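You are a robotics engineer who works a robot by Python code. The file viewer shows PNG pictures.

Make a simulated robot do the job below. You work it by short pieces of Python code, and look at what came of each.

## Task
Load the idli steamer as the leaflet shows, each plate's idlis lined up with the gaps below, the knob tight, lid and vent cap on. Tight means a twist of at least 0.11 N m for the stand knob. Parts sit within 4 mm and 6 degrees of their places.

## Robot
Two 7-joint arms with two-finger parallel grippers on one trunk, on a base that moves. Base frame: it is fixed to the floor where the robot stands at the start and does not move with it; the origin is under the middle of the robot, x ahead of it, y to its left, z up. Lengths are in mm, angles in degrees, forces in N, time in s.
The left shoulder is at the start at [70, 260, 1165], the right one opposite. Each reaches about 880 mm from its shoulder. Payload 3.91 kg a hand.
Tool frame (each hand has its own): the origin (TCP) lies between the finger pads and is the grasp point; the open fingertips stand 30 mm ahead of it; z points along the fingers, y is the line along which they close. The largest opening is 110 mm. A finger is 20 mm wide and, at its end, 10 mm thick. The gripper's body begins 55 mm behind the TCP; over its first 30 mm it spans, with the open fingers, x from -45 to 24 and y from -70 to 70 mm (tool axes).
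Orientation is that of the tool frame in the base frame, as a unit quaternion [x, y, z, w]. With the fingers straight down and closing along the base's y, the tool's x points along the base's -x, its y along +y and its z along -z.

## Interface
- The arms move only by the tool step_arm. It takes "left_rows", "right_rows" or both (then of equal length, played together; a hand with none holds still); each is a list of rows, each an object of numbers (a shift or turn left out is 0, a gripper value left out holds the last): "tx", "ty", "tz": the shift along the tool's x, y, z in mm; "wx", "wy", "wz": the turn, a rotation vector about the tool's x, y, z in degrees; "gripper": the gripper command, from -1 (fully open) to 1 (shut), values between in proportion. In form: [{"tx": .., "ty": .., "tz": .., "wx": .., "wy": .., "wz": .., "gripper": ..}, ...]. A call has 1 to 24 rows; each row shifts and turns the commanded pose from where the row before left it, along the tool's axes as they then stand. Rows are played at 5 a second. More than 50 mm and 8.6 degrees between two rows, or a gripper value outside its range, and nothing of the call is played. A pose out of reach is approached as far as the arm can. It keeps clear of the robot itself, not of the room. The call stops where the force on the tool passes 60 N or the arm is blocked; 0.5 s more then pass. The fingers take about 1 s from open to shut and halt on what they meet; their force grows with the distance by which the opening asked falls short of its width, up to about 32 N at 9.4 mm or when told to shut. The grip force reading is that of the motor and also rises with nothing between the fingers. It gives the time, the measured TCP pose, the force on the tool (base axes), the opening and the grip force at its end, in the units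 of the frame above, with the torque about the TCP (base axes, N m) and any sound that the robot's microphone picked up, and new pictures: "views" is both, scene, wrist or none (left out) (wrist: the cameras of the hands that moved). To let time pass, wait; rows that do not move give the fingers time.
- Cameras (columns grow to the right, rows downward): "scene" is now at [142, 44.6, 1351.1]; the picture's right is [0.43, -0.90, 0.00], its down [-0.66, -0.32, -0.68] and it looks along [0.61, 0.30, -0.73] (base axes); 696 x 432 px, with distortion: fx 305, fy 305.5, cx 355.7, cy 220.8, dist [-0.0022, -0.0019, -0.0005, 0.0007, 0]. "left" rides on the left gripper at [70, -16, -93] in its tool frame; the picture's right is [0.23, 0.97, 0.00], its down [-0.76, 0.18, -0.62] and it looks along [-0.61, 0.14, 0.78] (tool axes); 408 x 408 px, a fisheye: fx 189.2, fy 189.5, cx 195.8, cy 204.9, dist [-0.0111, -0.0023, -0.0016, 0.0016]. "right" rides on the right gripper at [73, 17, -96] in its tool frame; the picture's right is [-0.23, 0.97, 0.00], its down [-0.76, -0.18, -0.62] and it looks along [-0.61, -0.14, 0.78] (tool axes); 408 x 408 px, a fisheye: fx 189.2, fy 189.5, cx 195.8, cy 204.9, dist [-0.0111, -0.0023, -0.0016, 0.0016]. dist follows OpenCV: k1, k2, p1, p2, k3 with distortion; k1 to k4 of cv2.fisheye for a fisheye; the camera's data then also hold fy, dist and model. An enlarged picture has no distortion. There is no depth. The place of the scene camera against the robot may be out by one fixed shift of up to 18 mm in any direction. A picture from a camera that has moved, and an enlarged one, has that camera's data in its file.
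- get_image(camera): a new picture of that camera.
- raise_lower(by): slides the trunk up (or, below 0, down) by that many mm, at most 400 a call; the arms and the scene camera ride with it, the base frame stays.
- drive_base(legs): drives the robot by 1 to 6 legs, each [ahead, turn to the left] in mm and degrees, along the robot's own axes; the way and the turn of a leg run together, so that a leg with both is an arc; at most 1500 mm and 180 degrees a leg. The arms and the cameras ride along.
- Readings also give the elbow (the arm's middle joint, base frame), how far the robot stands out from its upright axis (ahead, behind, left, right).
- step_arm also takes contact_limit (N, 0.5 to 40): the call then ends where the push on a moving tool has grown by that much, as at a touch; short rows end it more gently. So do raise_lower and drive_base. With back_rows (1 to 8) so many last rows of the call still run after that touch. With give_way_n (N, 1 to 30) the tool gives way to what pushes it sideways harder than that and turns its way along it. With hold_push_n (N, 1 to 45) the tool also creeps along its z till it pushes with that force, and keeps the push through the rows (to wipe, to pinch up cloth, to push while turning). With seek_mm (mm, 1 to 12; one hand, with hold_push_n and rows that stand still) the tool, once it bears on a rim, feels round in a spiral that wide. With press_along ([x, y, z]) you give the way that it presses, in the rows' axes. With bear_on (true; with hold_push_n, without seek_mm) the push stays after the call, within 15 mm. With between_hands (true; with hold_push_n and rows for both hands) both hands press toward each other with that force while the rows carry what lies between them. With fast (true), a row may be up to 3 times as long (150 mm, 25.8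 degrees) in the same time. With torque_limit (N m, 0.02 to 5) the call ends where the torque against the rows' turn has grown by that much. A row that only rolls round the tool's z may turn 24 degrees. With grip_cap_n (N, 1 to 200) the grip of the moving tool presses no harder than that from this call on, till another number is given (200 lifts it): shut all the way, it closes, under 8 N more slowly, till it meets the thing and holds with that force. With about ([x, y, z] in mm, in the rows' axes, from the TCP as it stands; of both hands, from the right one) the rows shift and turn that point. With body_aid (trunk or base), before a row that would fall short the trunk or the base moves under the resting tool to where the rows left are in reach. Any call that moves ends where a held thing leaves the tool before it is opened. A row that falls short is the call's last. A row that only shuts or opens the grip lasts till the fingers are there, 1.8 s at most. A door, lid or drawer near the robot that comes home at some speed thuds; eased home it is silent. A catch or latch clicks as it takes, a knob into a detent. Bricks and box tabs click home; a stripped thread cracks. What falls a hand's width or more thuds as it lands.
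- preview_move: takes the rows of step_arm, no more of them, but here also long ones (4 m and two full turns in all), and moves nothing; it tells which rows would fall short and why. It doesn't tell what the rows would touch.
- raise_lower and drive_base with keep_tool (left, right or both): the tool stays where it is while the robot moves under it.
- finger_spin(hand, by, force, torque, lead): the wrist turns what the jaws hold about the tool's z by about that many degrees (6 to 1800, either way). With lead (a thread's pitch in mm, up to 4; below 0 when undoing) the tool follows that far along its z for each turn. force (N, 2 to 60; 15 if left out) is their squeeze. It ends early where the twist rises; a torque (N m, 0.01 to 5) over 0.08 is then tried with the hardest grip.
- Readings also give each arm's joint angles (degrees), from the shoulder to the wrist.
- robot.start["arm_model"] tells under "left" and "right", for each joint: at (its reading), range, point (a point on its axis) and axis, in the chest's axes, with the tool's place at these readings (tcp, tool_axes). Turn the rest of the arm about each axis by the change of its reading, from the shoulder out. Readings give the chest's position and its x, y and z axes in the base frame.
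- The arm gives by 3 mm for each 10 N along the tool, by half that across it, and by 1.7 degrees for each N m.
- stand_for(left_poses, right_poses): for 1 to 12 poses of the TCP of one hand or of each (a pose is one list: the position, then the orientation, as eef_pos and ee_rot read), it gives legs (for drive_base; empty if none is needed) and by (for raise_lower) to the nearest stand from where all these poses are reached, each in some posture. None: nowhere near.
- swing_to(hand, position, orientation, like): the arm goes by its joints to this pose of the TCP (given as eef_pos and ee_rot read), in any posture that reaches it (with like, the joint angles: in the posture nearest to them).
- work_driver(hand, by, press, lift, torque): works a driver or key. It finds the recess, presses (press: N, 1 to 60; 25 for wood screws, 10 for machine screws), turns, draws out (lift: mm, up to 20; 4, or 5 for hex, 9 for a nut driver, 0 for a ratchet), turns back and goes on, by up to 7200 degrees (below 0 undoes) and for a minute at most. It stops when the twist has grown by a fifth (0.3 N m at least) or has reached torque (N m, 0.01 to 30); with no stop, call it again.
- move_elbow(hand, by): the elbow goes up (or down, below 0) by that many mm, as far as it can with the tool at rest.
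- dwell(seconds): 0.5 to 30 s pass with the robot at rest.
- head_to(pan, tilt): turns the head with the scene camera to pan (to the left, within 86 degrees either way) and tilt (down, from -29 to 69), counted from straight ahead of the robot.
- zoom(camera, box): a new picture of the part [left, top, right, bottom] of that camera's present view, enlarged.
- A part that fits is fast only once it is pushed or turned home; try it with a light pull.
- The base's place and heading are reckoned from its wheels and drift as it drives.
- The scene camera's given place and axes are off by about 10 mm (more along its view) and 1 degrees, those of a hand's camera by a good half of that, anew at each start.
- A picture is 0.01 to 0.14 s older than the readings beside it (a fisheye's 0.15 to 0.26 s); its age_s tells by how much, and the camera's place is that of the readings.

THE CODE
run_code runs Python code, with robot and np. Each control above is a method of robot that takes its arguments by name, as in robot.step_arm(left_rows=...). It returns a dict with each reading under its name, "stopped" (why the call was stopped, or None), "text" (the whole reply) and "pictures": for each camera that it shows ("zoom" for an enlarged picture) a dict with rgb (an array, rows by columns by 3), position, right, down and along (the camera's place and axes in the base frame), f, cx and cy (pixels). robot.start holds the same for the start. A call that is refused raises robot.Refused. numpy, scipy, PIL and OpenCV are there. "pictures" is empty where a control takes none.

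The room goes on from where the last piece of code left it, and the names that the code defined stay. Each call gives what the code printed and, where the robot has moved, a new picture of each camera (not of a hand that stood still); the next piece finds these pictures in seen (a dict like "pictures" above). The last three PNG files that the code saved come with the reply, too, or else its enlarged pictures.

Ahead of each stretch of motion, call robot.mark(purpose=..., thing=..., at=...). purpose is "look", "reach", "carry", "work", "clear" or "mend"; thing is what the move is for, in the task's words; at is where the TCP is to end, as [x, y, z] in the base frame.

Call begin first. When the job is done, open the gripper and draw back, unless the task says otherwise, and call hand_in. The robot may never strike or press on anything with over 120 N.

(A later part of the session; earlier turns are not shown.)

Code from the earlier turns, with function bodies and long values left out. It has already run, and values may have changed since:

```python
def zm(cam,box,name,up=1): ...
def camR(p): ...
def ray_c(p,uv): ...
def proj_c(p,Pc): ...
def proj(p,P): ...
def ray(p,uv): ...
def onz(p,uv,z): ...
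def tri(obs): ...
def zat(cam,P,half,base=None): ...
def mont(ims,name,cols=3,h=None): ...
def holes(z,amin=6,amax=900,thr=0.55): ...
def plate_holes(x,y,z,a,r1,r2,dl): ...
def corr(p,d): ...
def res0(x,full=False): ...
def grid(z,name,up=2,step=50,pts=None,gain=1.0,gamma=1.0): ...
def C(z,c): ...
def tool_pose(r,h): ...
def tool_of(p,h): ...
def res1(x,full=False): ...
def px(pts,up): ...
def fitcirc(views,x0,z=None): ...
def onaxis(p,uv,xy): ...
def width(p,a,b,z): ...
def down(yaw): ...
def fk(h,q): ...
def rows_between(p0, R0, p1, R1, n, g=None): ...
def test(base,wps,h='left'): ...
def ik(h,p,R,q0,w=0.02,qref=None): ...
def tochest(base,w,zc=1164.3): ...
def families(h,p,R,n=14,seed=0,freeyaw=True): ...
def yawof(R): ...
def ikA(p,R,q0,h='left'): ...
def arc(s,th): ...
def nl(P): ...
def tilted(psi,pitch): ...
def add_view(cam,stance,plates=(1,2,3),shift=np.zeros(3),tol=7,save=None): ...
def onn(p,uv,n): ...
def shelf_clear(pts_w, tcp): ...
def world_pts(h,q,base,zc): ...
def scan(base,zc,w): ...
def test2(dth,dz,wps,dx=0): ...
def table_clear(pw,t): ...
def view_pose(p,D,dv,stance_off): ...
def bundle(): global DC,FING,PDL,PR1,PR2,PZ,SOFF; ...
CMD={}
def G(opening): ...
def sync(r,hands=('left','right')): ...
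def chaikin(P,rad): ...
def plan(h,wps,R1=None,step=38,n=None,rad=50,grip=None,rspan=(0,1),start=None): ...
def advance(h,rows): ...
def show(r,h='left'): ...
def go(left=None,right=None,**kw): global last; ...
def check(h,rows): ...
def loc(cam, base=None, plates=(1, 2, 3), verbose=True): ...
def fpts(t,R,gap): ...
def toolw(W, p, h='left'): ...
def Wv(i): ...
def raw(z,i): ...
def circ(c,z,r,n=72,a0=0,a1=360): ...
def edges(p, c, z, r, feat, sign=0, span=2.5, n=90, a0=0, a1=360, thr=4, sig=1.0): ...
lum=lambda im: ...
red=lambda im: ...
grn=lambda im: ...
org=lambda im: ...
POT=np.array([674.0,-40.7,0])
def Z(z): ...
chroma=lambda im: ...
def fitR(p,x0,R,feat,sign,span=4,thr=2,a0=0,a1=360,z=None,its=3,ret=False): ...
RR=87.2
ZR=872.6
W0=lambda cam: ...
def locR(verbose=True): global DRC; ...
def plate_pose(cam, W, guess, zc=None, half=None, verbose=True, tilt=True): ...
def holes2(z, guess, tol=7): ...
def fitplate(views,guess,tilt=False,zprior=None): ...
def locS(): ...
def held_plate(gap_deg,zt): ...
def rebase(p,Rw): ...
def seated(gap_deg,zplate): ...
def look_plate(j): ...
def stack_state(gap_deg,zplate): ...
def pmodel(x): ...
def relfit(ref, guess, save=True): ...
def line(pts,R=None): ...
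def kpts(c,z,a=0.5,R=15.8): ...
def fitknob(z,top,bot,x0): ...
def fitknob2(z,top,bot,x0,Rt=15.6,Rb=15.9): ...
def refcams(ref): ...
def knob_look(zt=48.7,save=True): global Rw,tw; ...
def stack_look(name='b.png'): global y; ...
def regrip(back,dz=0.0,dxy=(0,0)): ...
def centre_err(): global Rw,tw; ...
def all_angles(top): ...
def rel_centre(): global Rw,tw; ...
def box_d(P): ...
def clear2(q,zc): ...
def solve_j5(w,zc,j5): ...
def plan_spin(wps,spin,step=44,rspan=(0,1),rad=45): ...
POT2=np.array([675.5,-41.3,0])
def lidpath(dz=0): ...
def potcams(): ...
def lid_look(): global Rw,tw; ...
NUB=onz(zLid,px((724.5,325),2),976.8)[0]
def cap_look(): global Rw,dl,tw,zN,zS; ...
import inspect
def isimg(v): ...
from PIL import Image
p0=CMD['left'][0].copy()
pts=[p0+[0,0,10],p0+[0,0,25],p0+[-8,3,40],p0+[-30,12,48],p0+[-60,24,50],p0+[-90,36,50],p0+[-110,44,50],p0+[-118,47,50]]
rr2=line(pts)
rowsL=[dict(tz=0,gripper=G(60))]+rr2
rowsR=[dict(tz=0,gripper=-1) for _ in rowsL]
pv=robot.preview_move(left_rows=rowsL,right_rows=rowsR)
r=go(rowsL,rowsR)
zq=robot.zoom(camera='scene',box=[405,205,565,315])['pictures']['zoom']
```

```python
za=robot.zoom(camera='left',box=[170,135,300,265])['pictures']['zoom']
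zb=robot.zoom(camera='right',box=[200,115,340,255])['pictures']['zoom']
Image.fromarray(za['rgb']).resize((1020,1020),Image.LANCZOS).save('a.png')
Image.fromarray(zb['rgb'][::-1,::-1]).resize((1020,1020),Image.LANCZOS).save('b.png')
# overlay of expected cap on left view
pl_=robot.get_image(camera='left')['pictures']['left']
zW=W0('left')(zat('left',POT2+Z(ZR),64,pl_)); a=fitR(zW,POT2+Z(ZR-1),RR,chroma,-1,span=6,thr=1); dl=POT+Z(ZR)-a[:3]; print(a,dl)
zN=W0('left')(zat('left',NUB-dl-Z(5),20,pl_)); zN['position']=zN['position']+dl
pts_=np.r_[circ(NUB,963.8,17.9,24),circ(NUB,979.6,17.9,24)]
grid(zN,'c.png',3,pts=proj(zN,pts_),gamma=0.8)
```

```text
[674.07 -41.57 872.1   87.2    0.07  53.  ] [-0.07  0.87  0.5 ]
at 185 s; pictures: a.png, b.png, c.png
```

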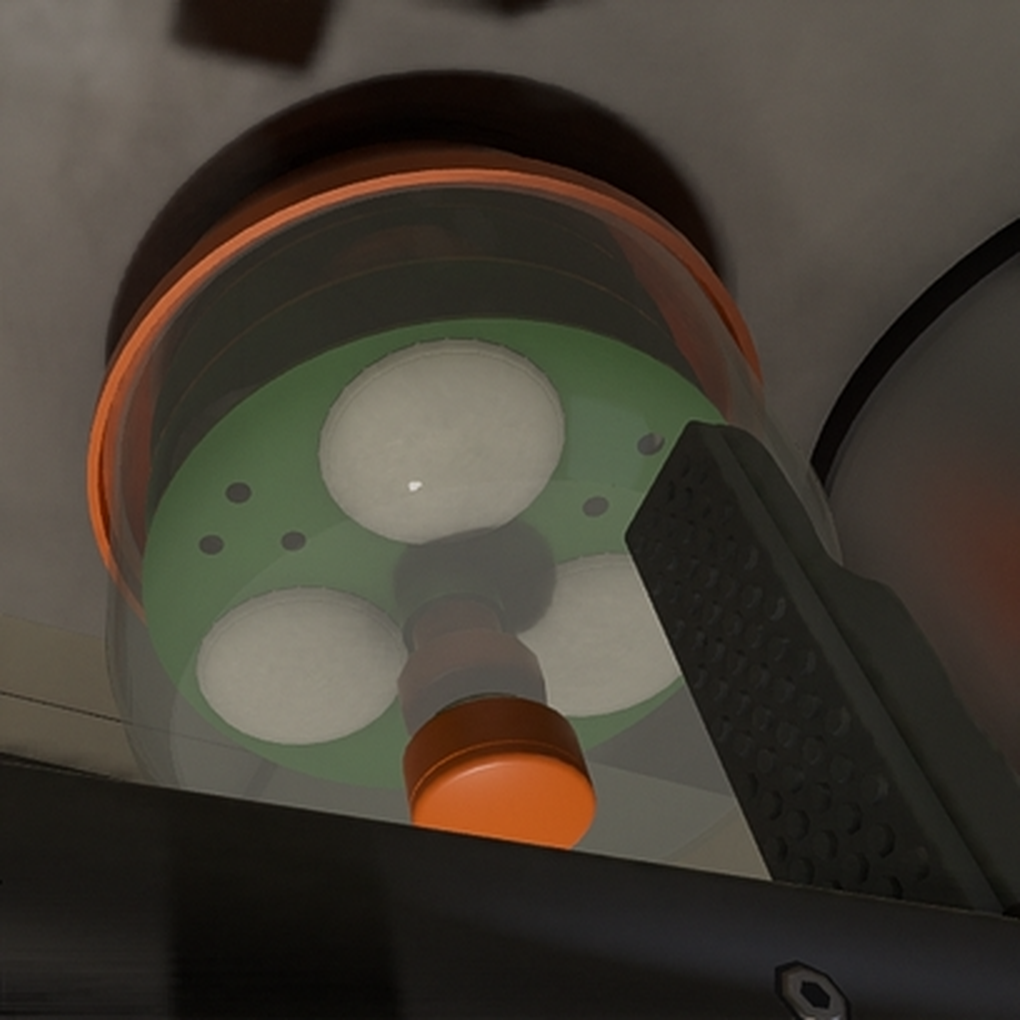

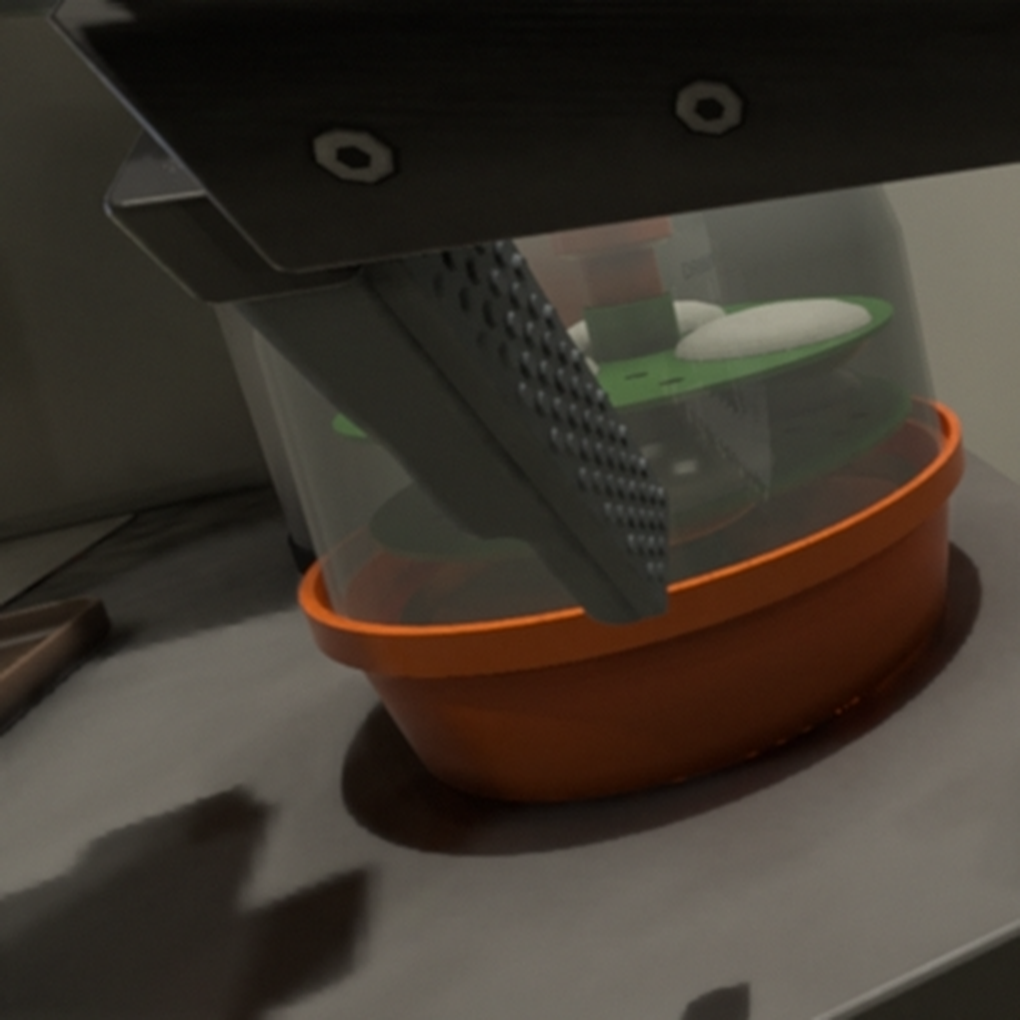

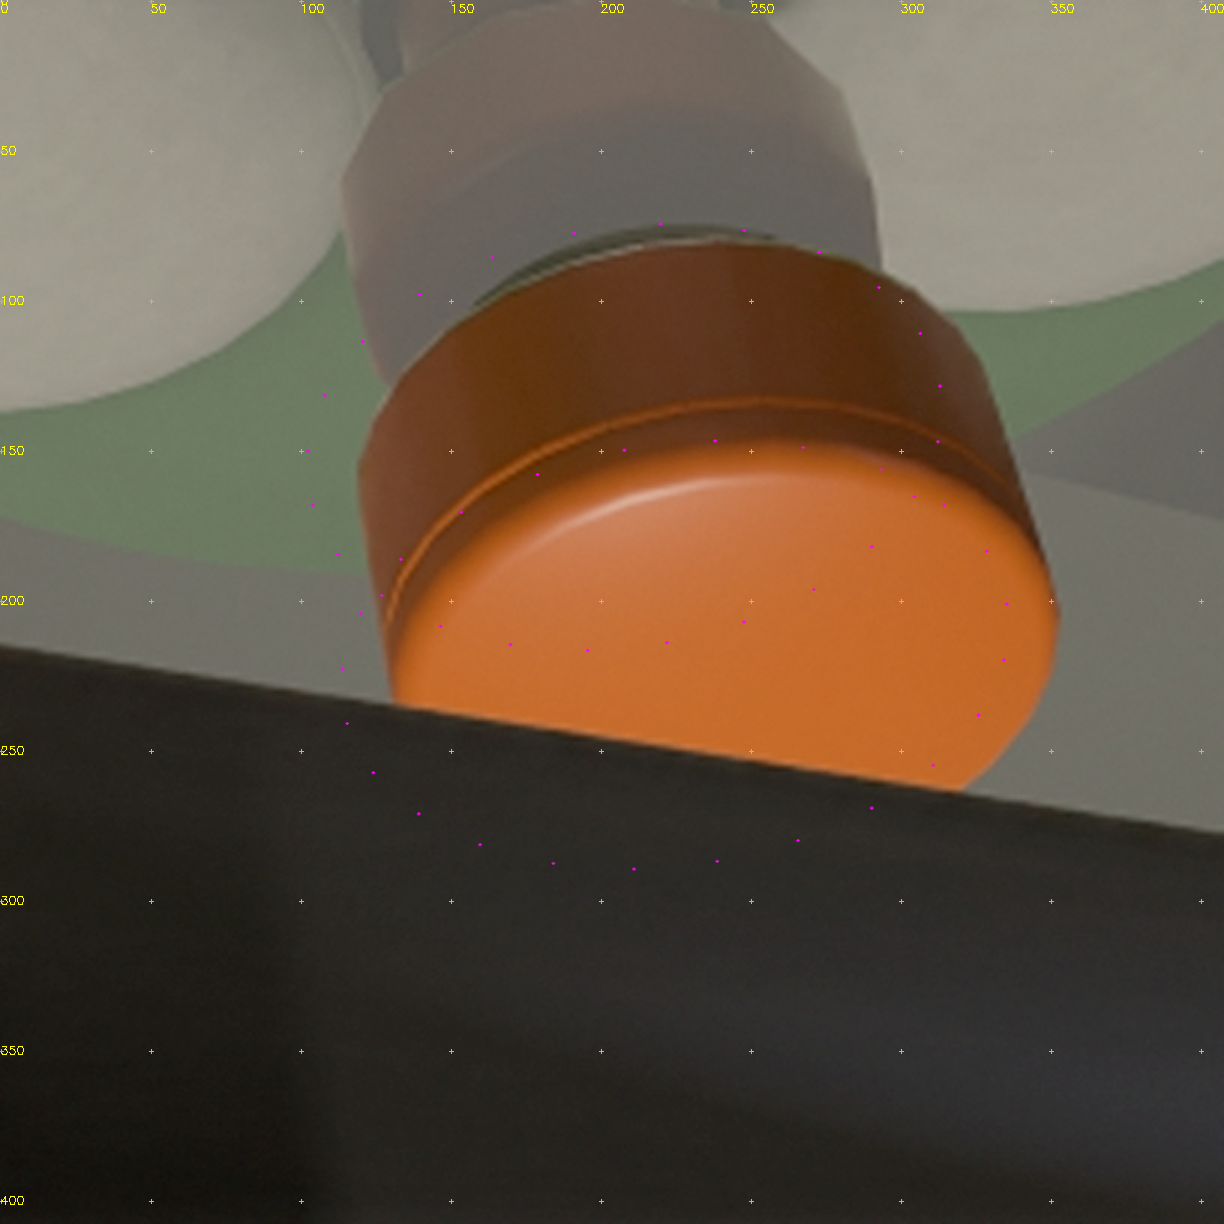

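```python
from scipy.optimize import least_squares
def backproj(z,uv,h):
    out=[]
    for u,v in uv:
        d=np.array(z['along'])+np.array(z['right'])*(u-z['cx'])/z['f']+np.array(z['down'])*(v-z['cy'])/z['f']
        t=(h-z['position'][2])/d[2]; out.append(np.array(z['position'])+t*d)
    return np.array(out)
def fitc(P,R):
    s=least_squares(lambda c:np.linalg.norm(P[:,:2]-c,axis=1)-R,[674,-41]); return s.x, np.abs(s.fun).max()
capuv=np.array([(360,450),(390,385),(440,335),(500,295),(570,265),(640,247),(715,241),(790,246),(860,264),(915,290),(960,327),(985,370)])/3
nubuv=np.array([(474,303),(510,275),(560,251),(620,233),(680,225),(730,227),(775,236)])/3
print('cap',fitc(backproj(zN,capuv,963.8),17.9)); print('nub',fitc(backproj(zN,nubuv,959.5),12.85)); print('pot',POT)
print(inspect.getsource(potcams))
Ws=potcams(); zS=Ws(zat('scene',POT2+Z(900),60))
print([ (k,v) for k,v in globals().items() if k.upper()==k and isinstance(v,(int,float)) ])
grid(zS,'a.png',2,gamma=0.7)
```

```text
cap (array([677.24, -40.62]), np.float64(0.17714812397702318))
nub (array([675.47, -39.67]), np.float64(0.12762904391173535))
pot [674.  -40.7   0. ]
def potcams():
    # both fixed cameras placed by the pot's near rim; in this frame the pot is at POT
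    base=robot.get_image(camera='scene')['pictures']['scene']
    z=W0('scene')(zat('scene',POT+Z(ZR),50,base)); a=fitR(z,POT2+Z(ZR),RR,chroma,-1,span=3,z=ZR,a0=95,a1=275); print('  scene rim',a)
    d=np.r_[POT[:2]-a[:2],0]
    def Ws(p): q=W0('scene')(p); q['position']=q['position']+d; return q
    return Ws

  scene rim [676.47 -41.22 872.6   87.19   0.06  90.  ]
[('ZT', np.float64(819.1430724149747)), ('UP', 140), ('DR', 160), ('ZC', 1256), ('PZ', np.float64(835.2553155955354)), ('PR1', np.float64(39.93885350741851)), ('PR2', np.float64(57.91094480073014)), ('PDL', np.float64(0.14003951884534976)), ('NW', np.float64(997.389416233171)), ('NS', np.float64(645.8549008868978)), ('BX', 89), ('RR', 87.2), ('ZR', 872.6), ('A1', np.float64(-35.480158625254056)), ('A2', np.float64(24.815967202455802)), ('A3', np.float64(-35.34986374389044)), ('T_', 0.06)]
at 185 s; pictures: a.png
```

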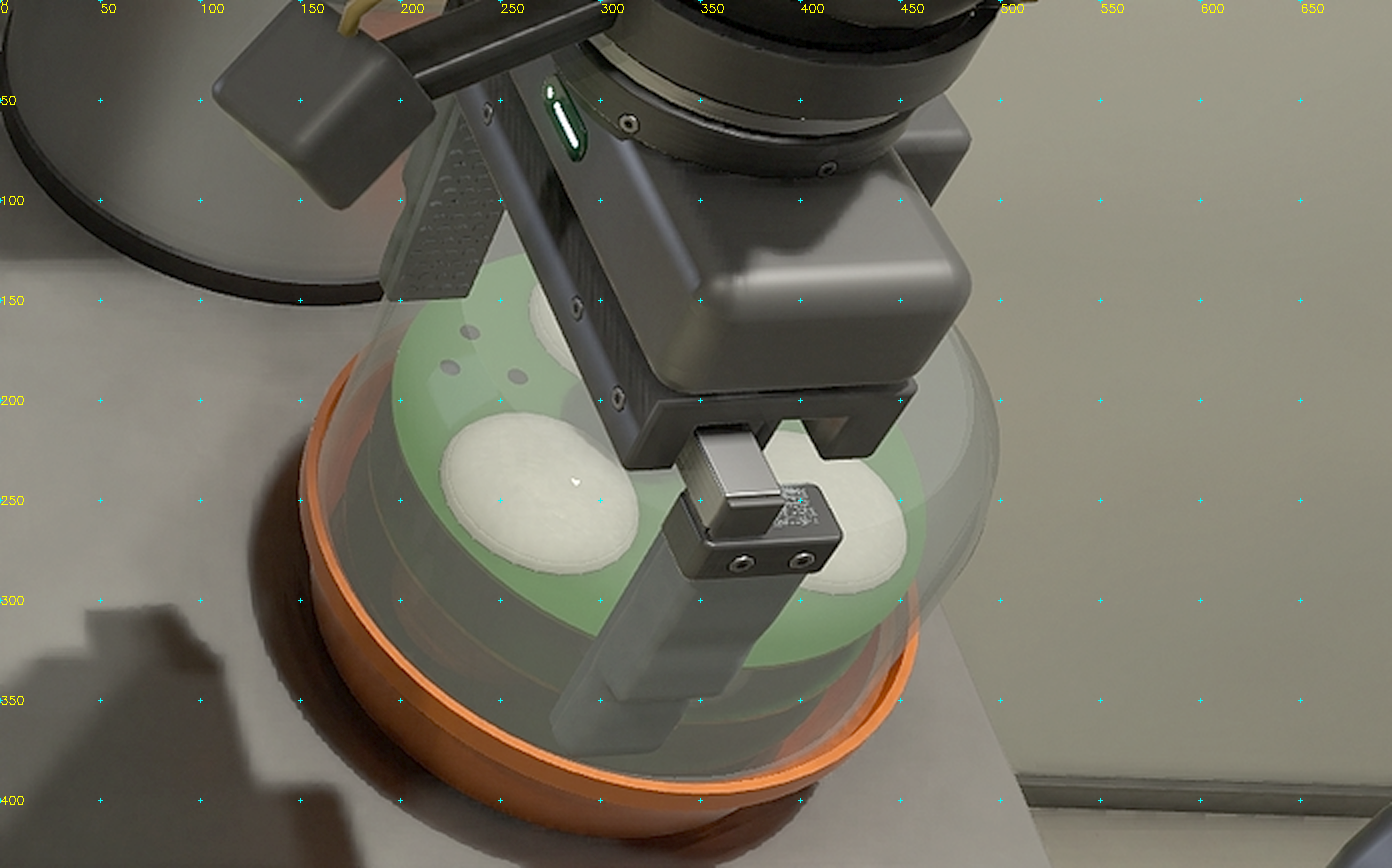

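Request:
hand_in()

```text
Handed in.
```

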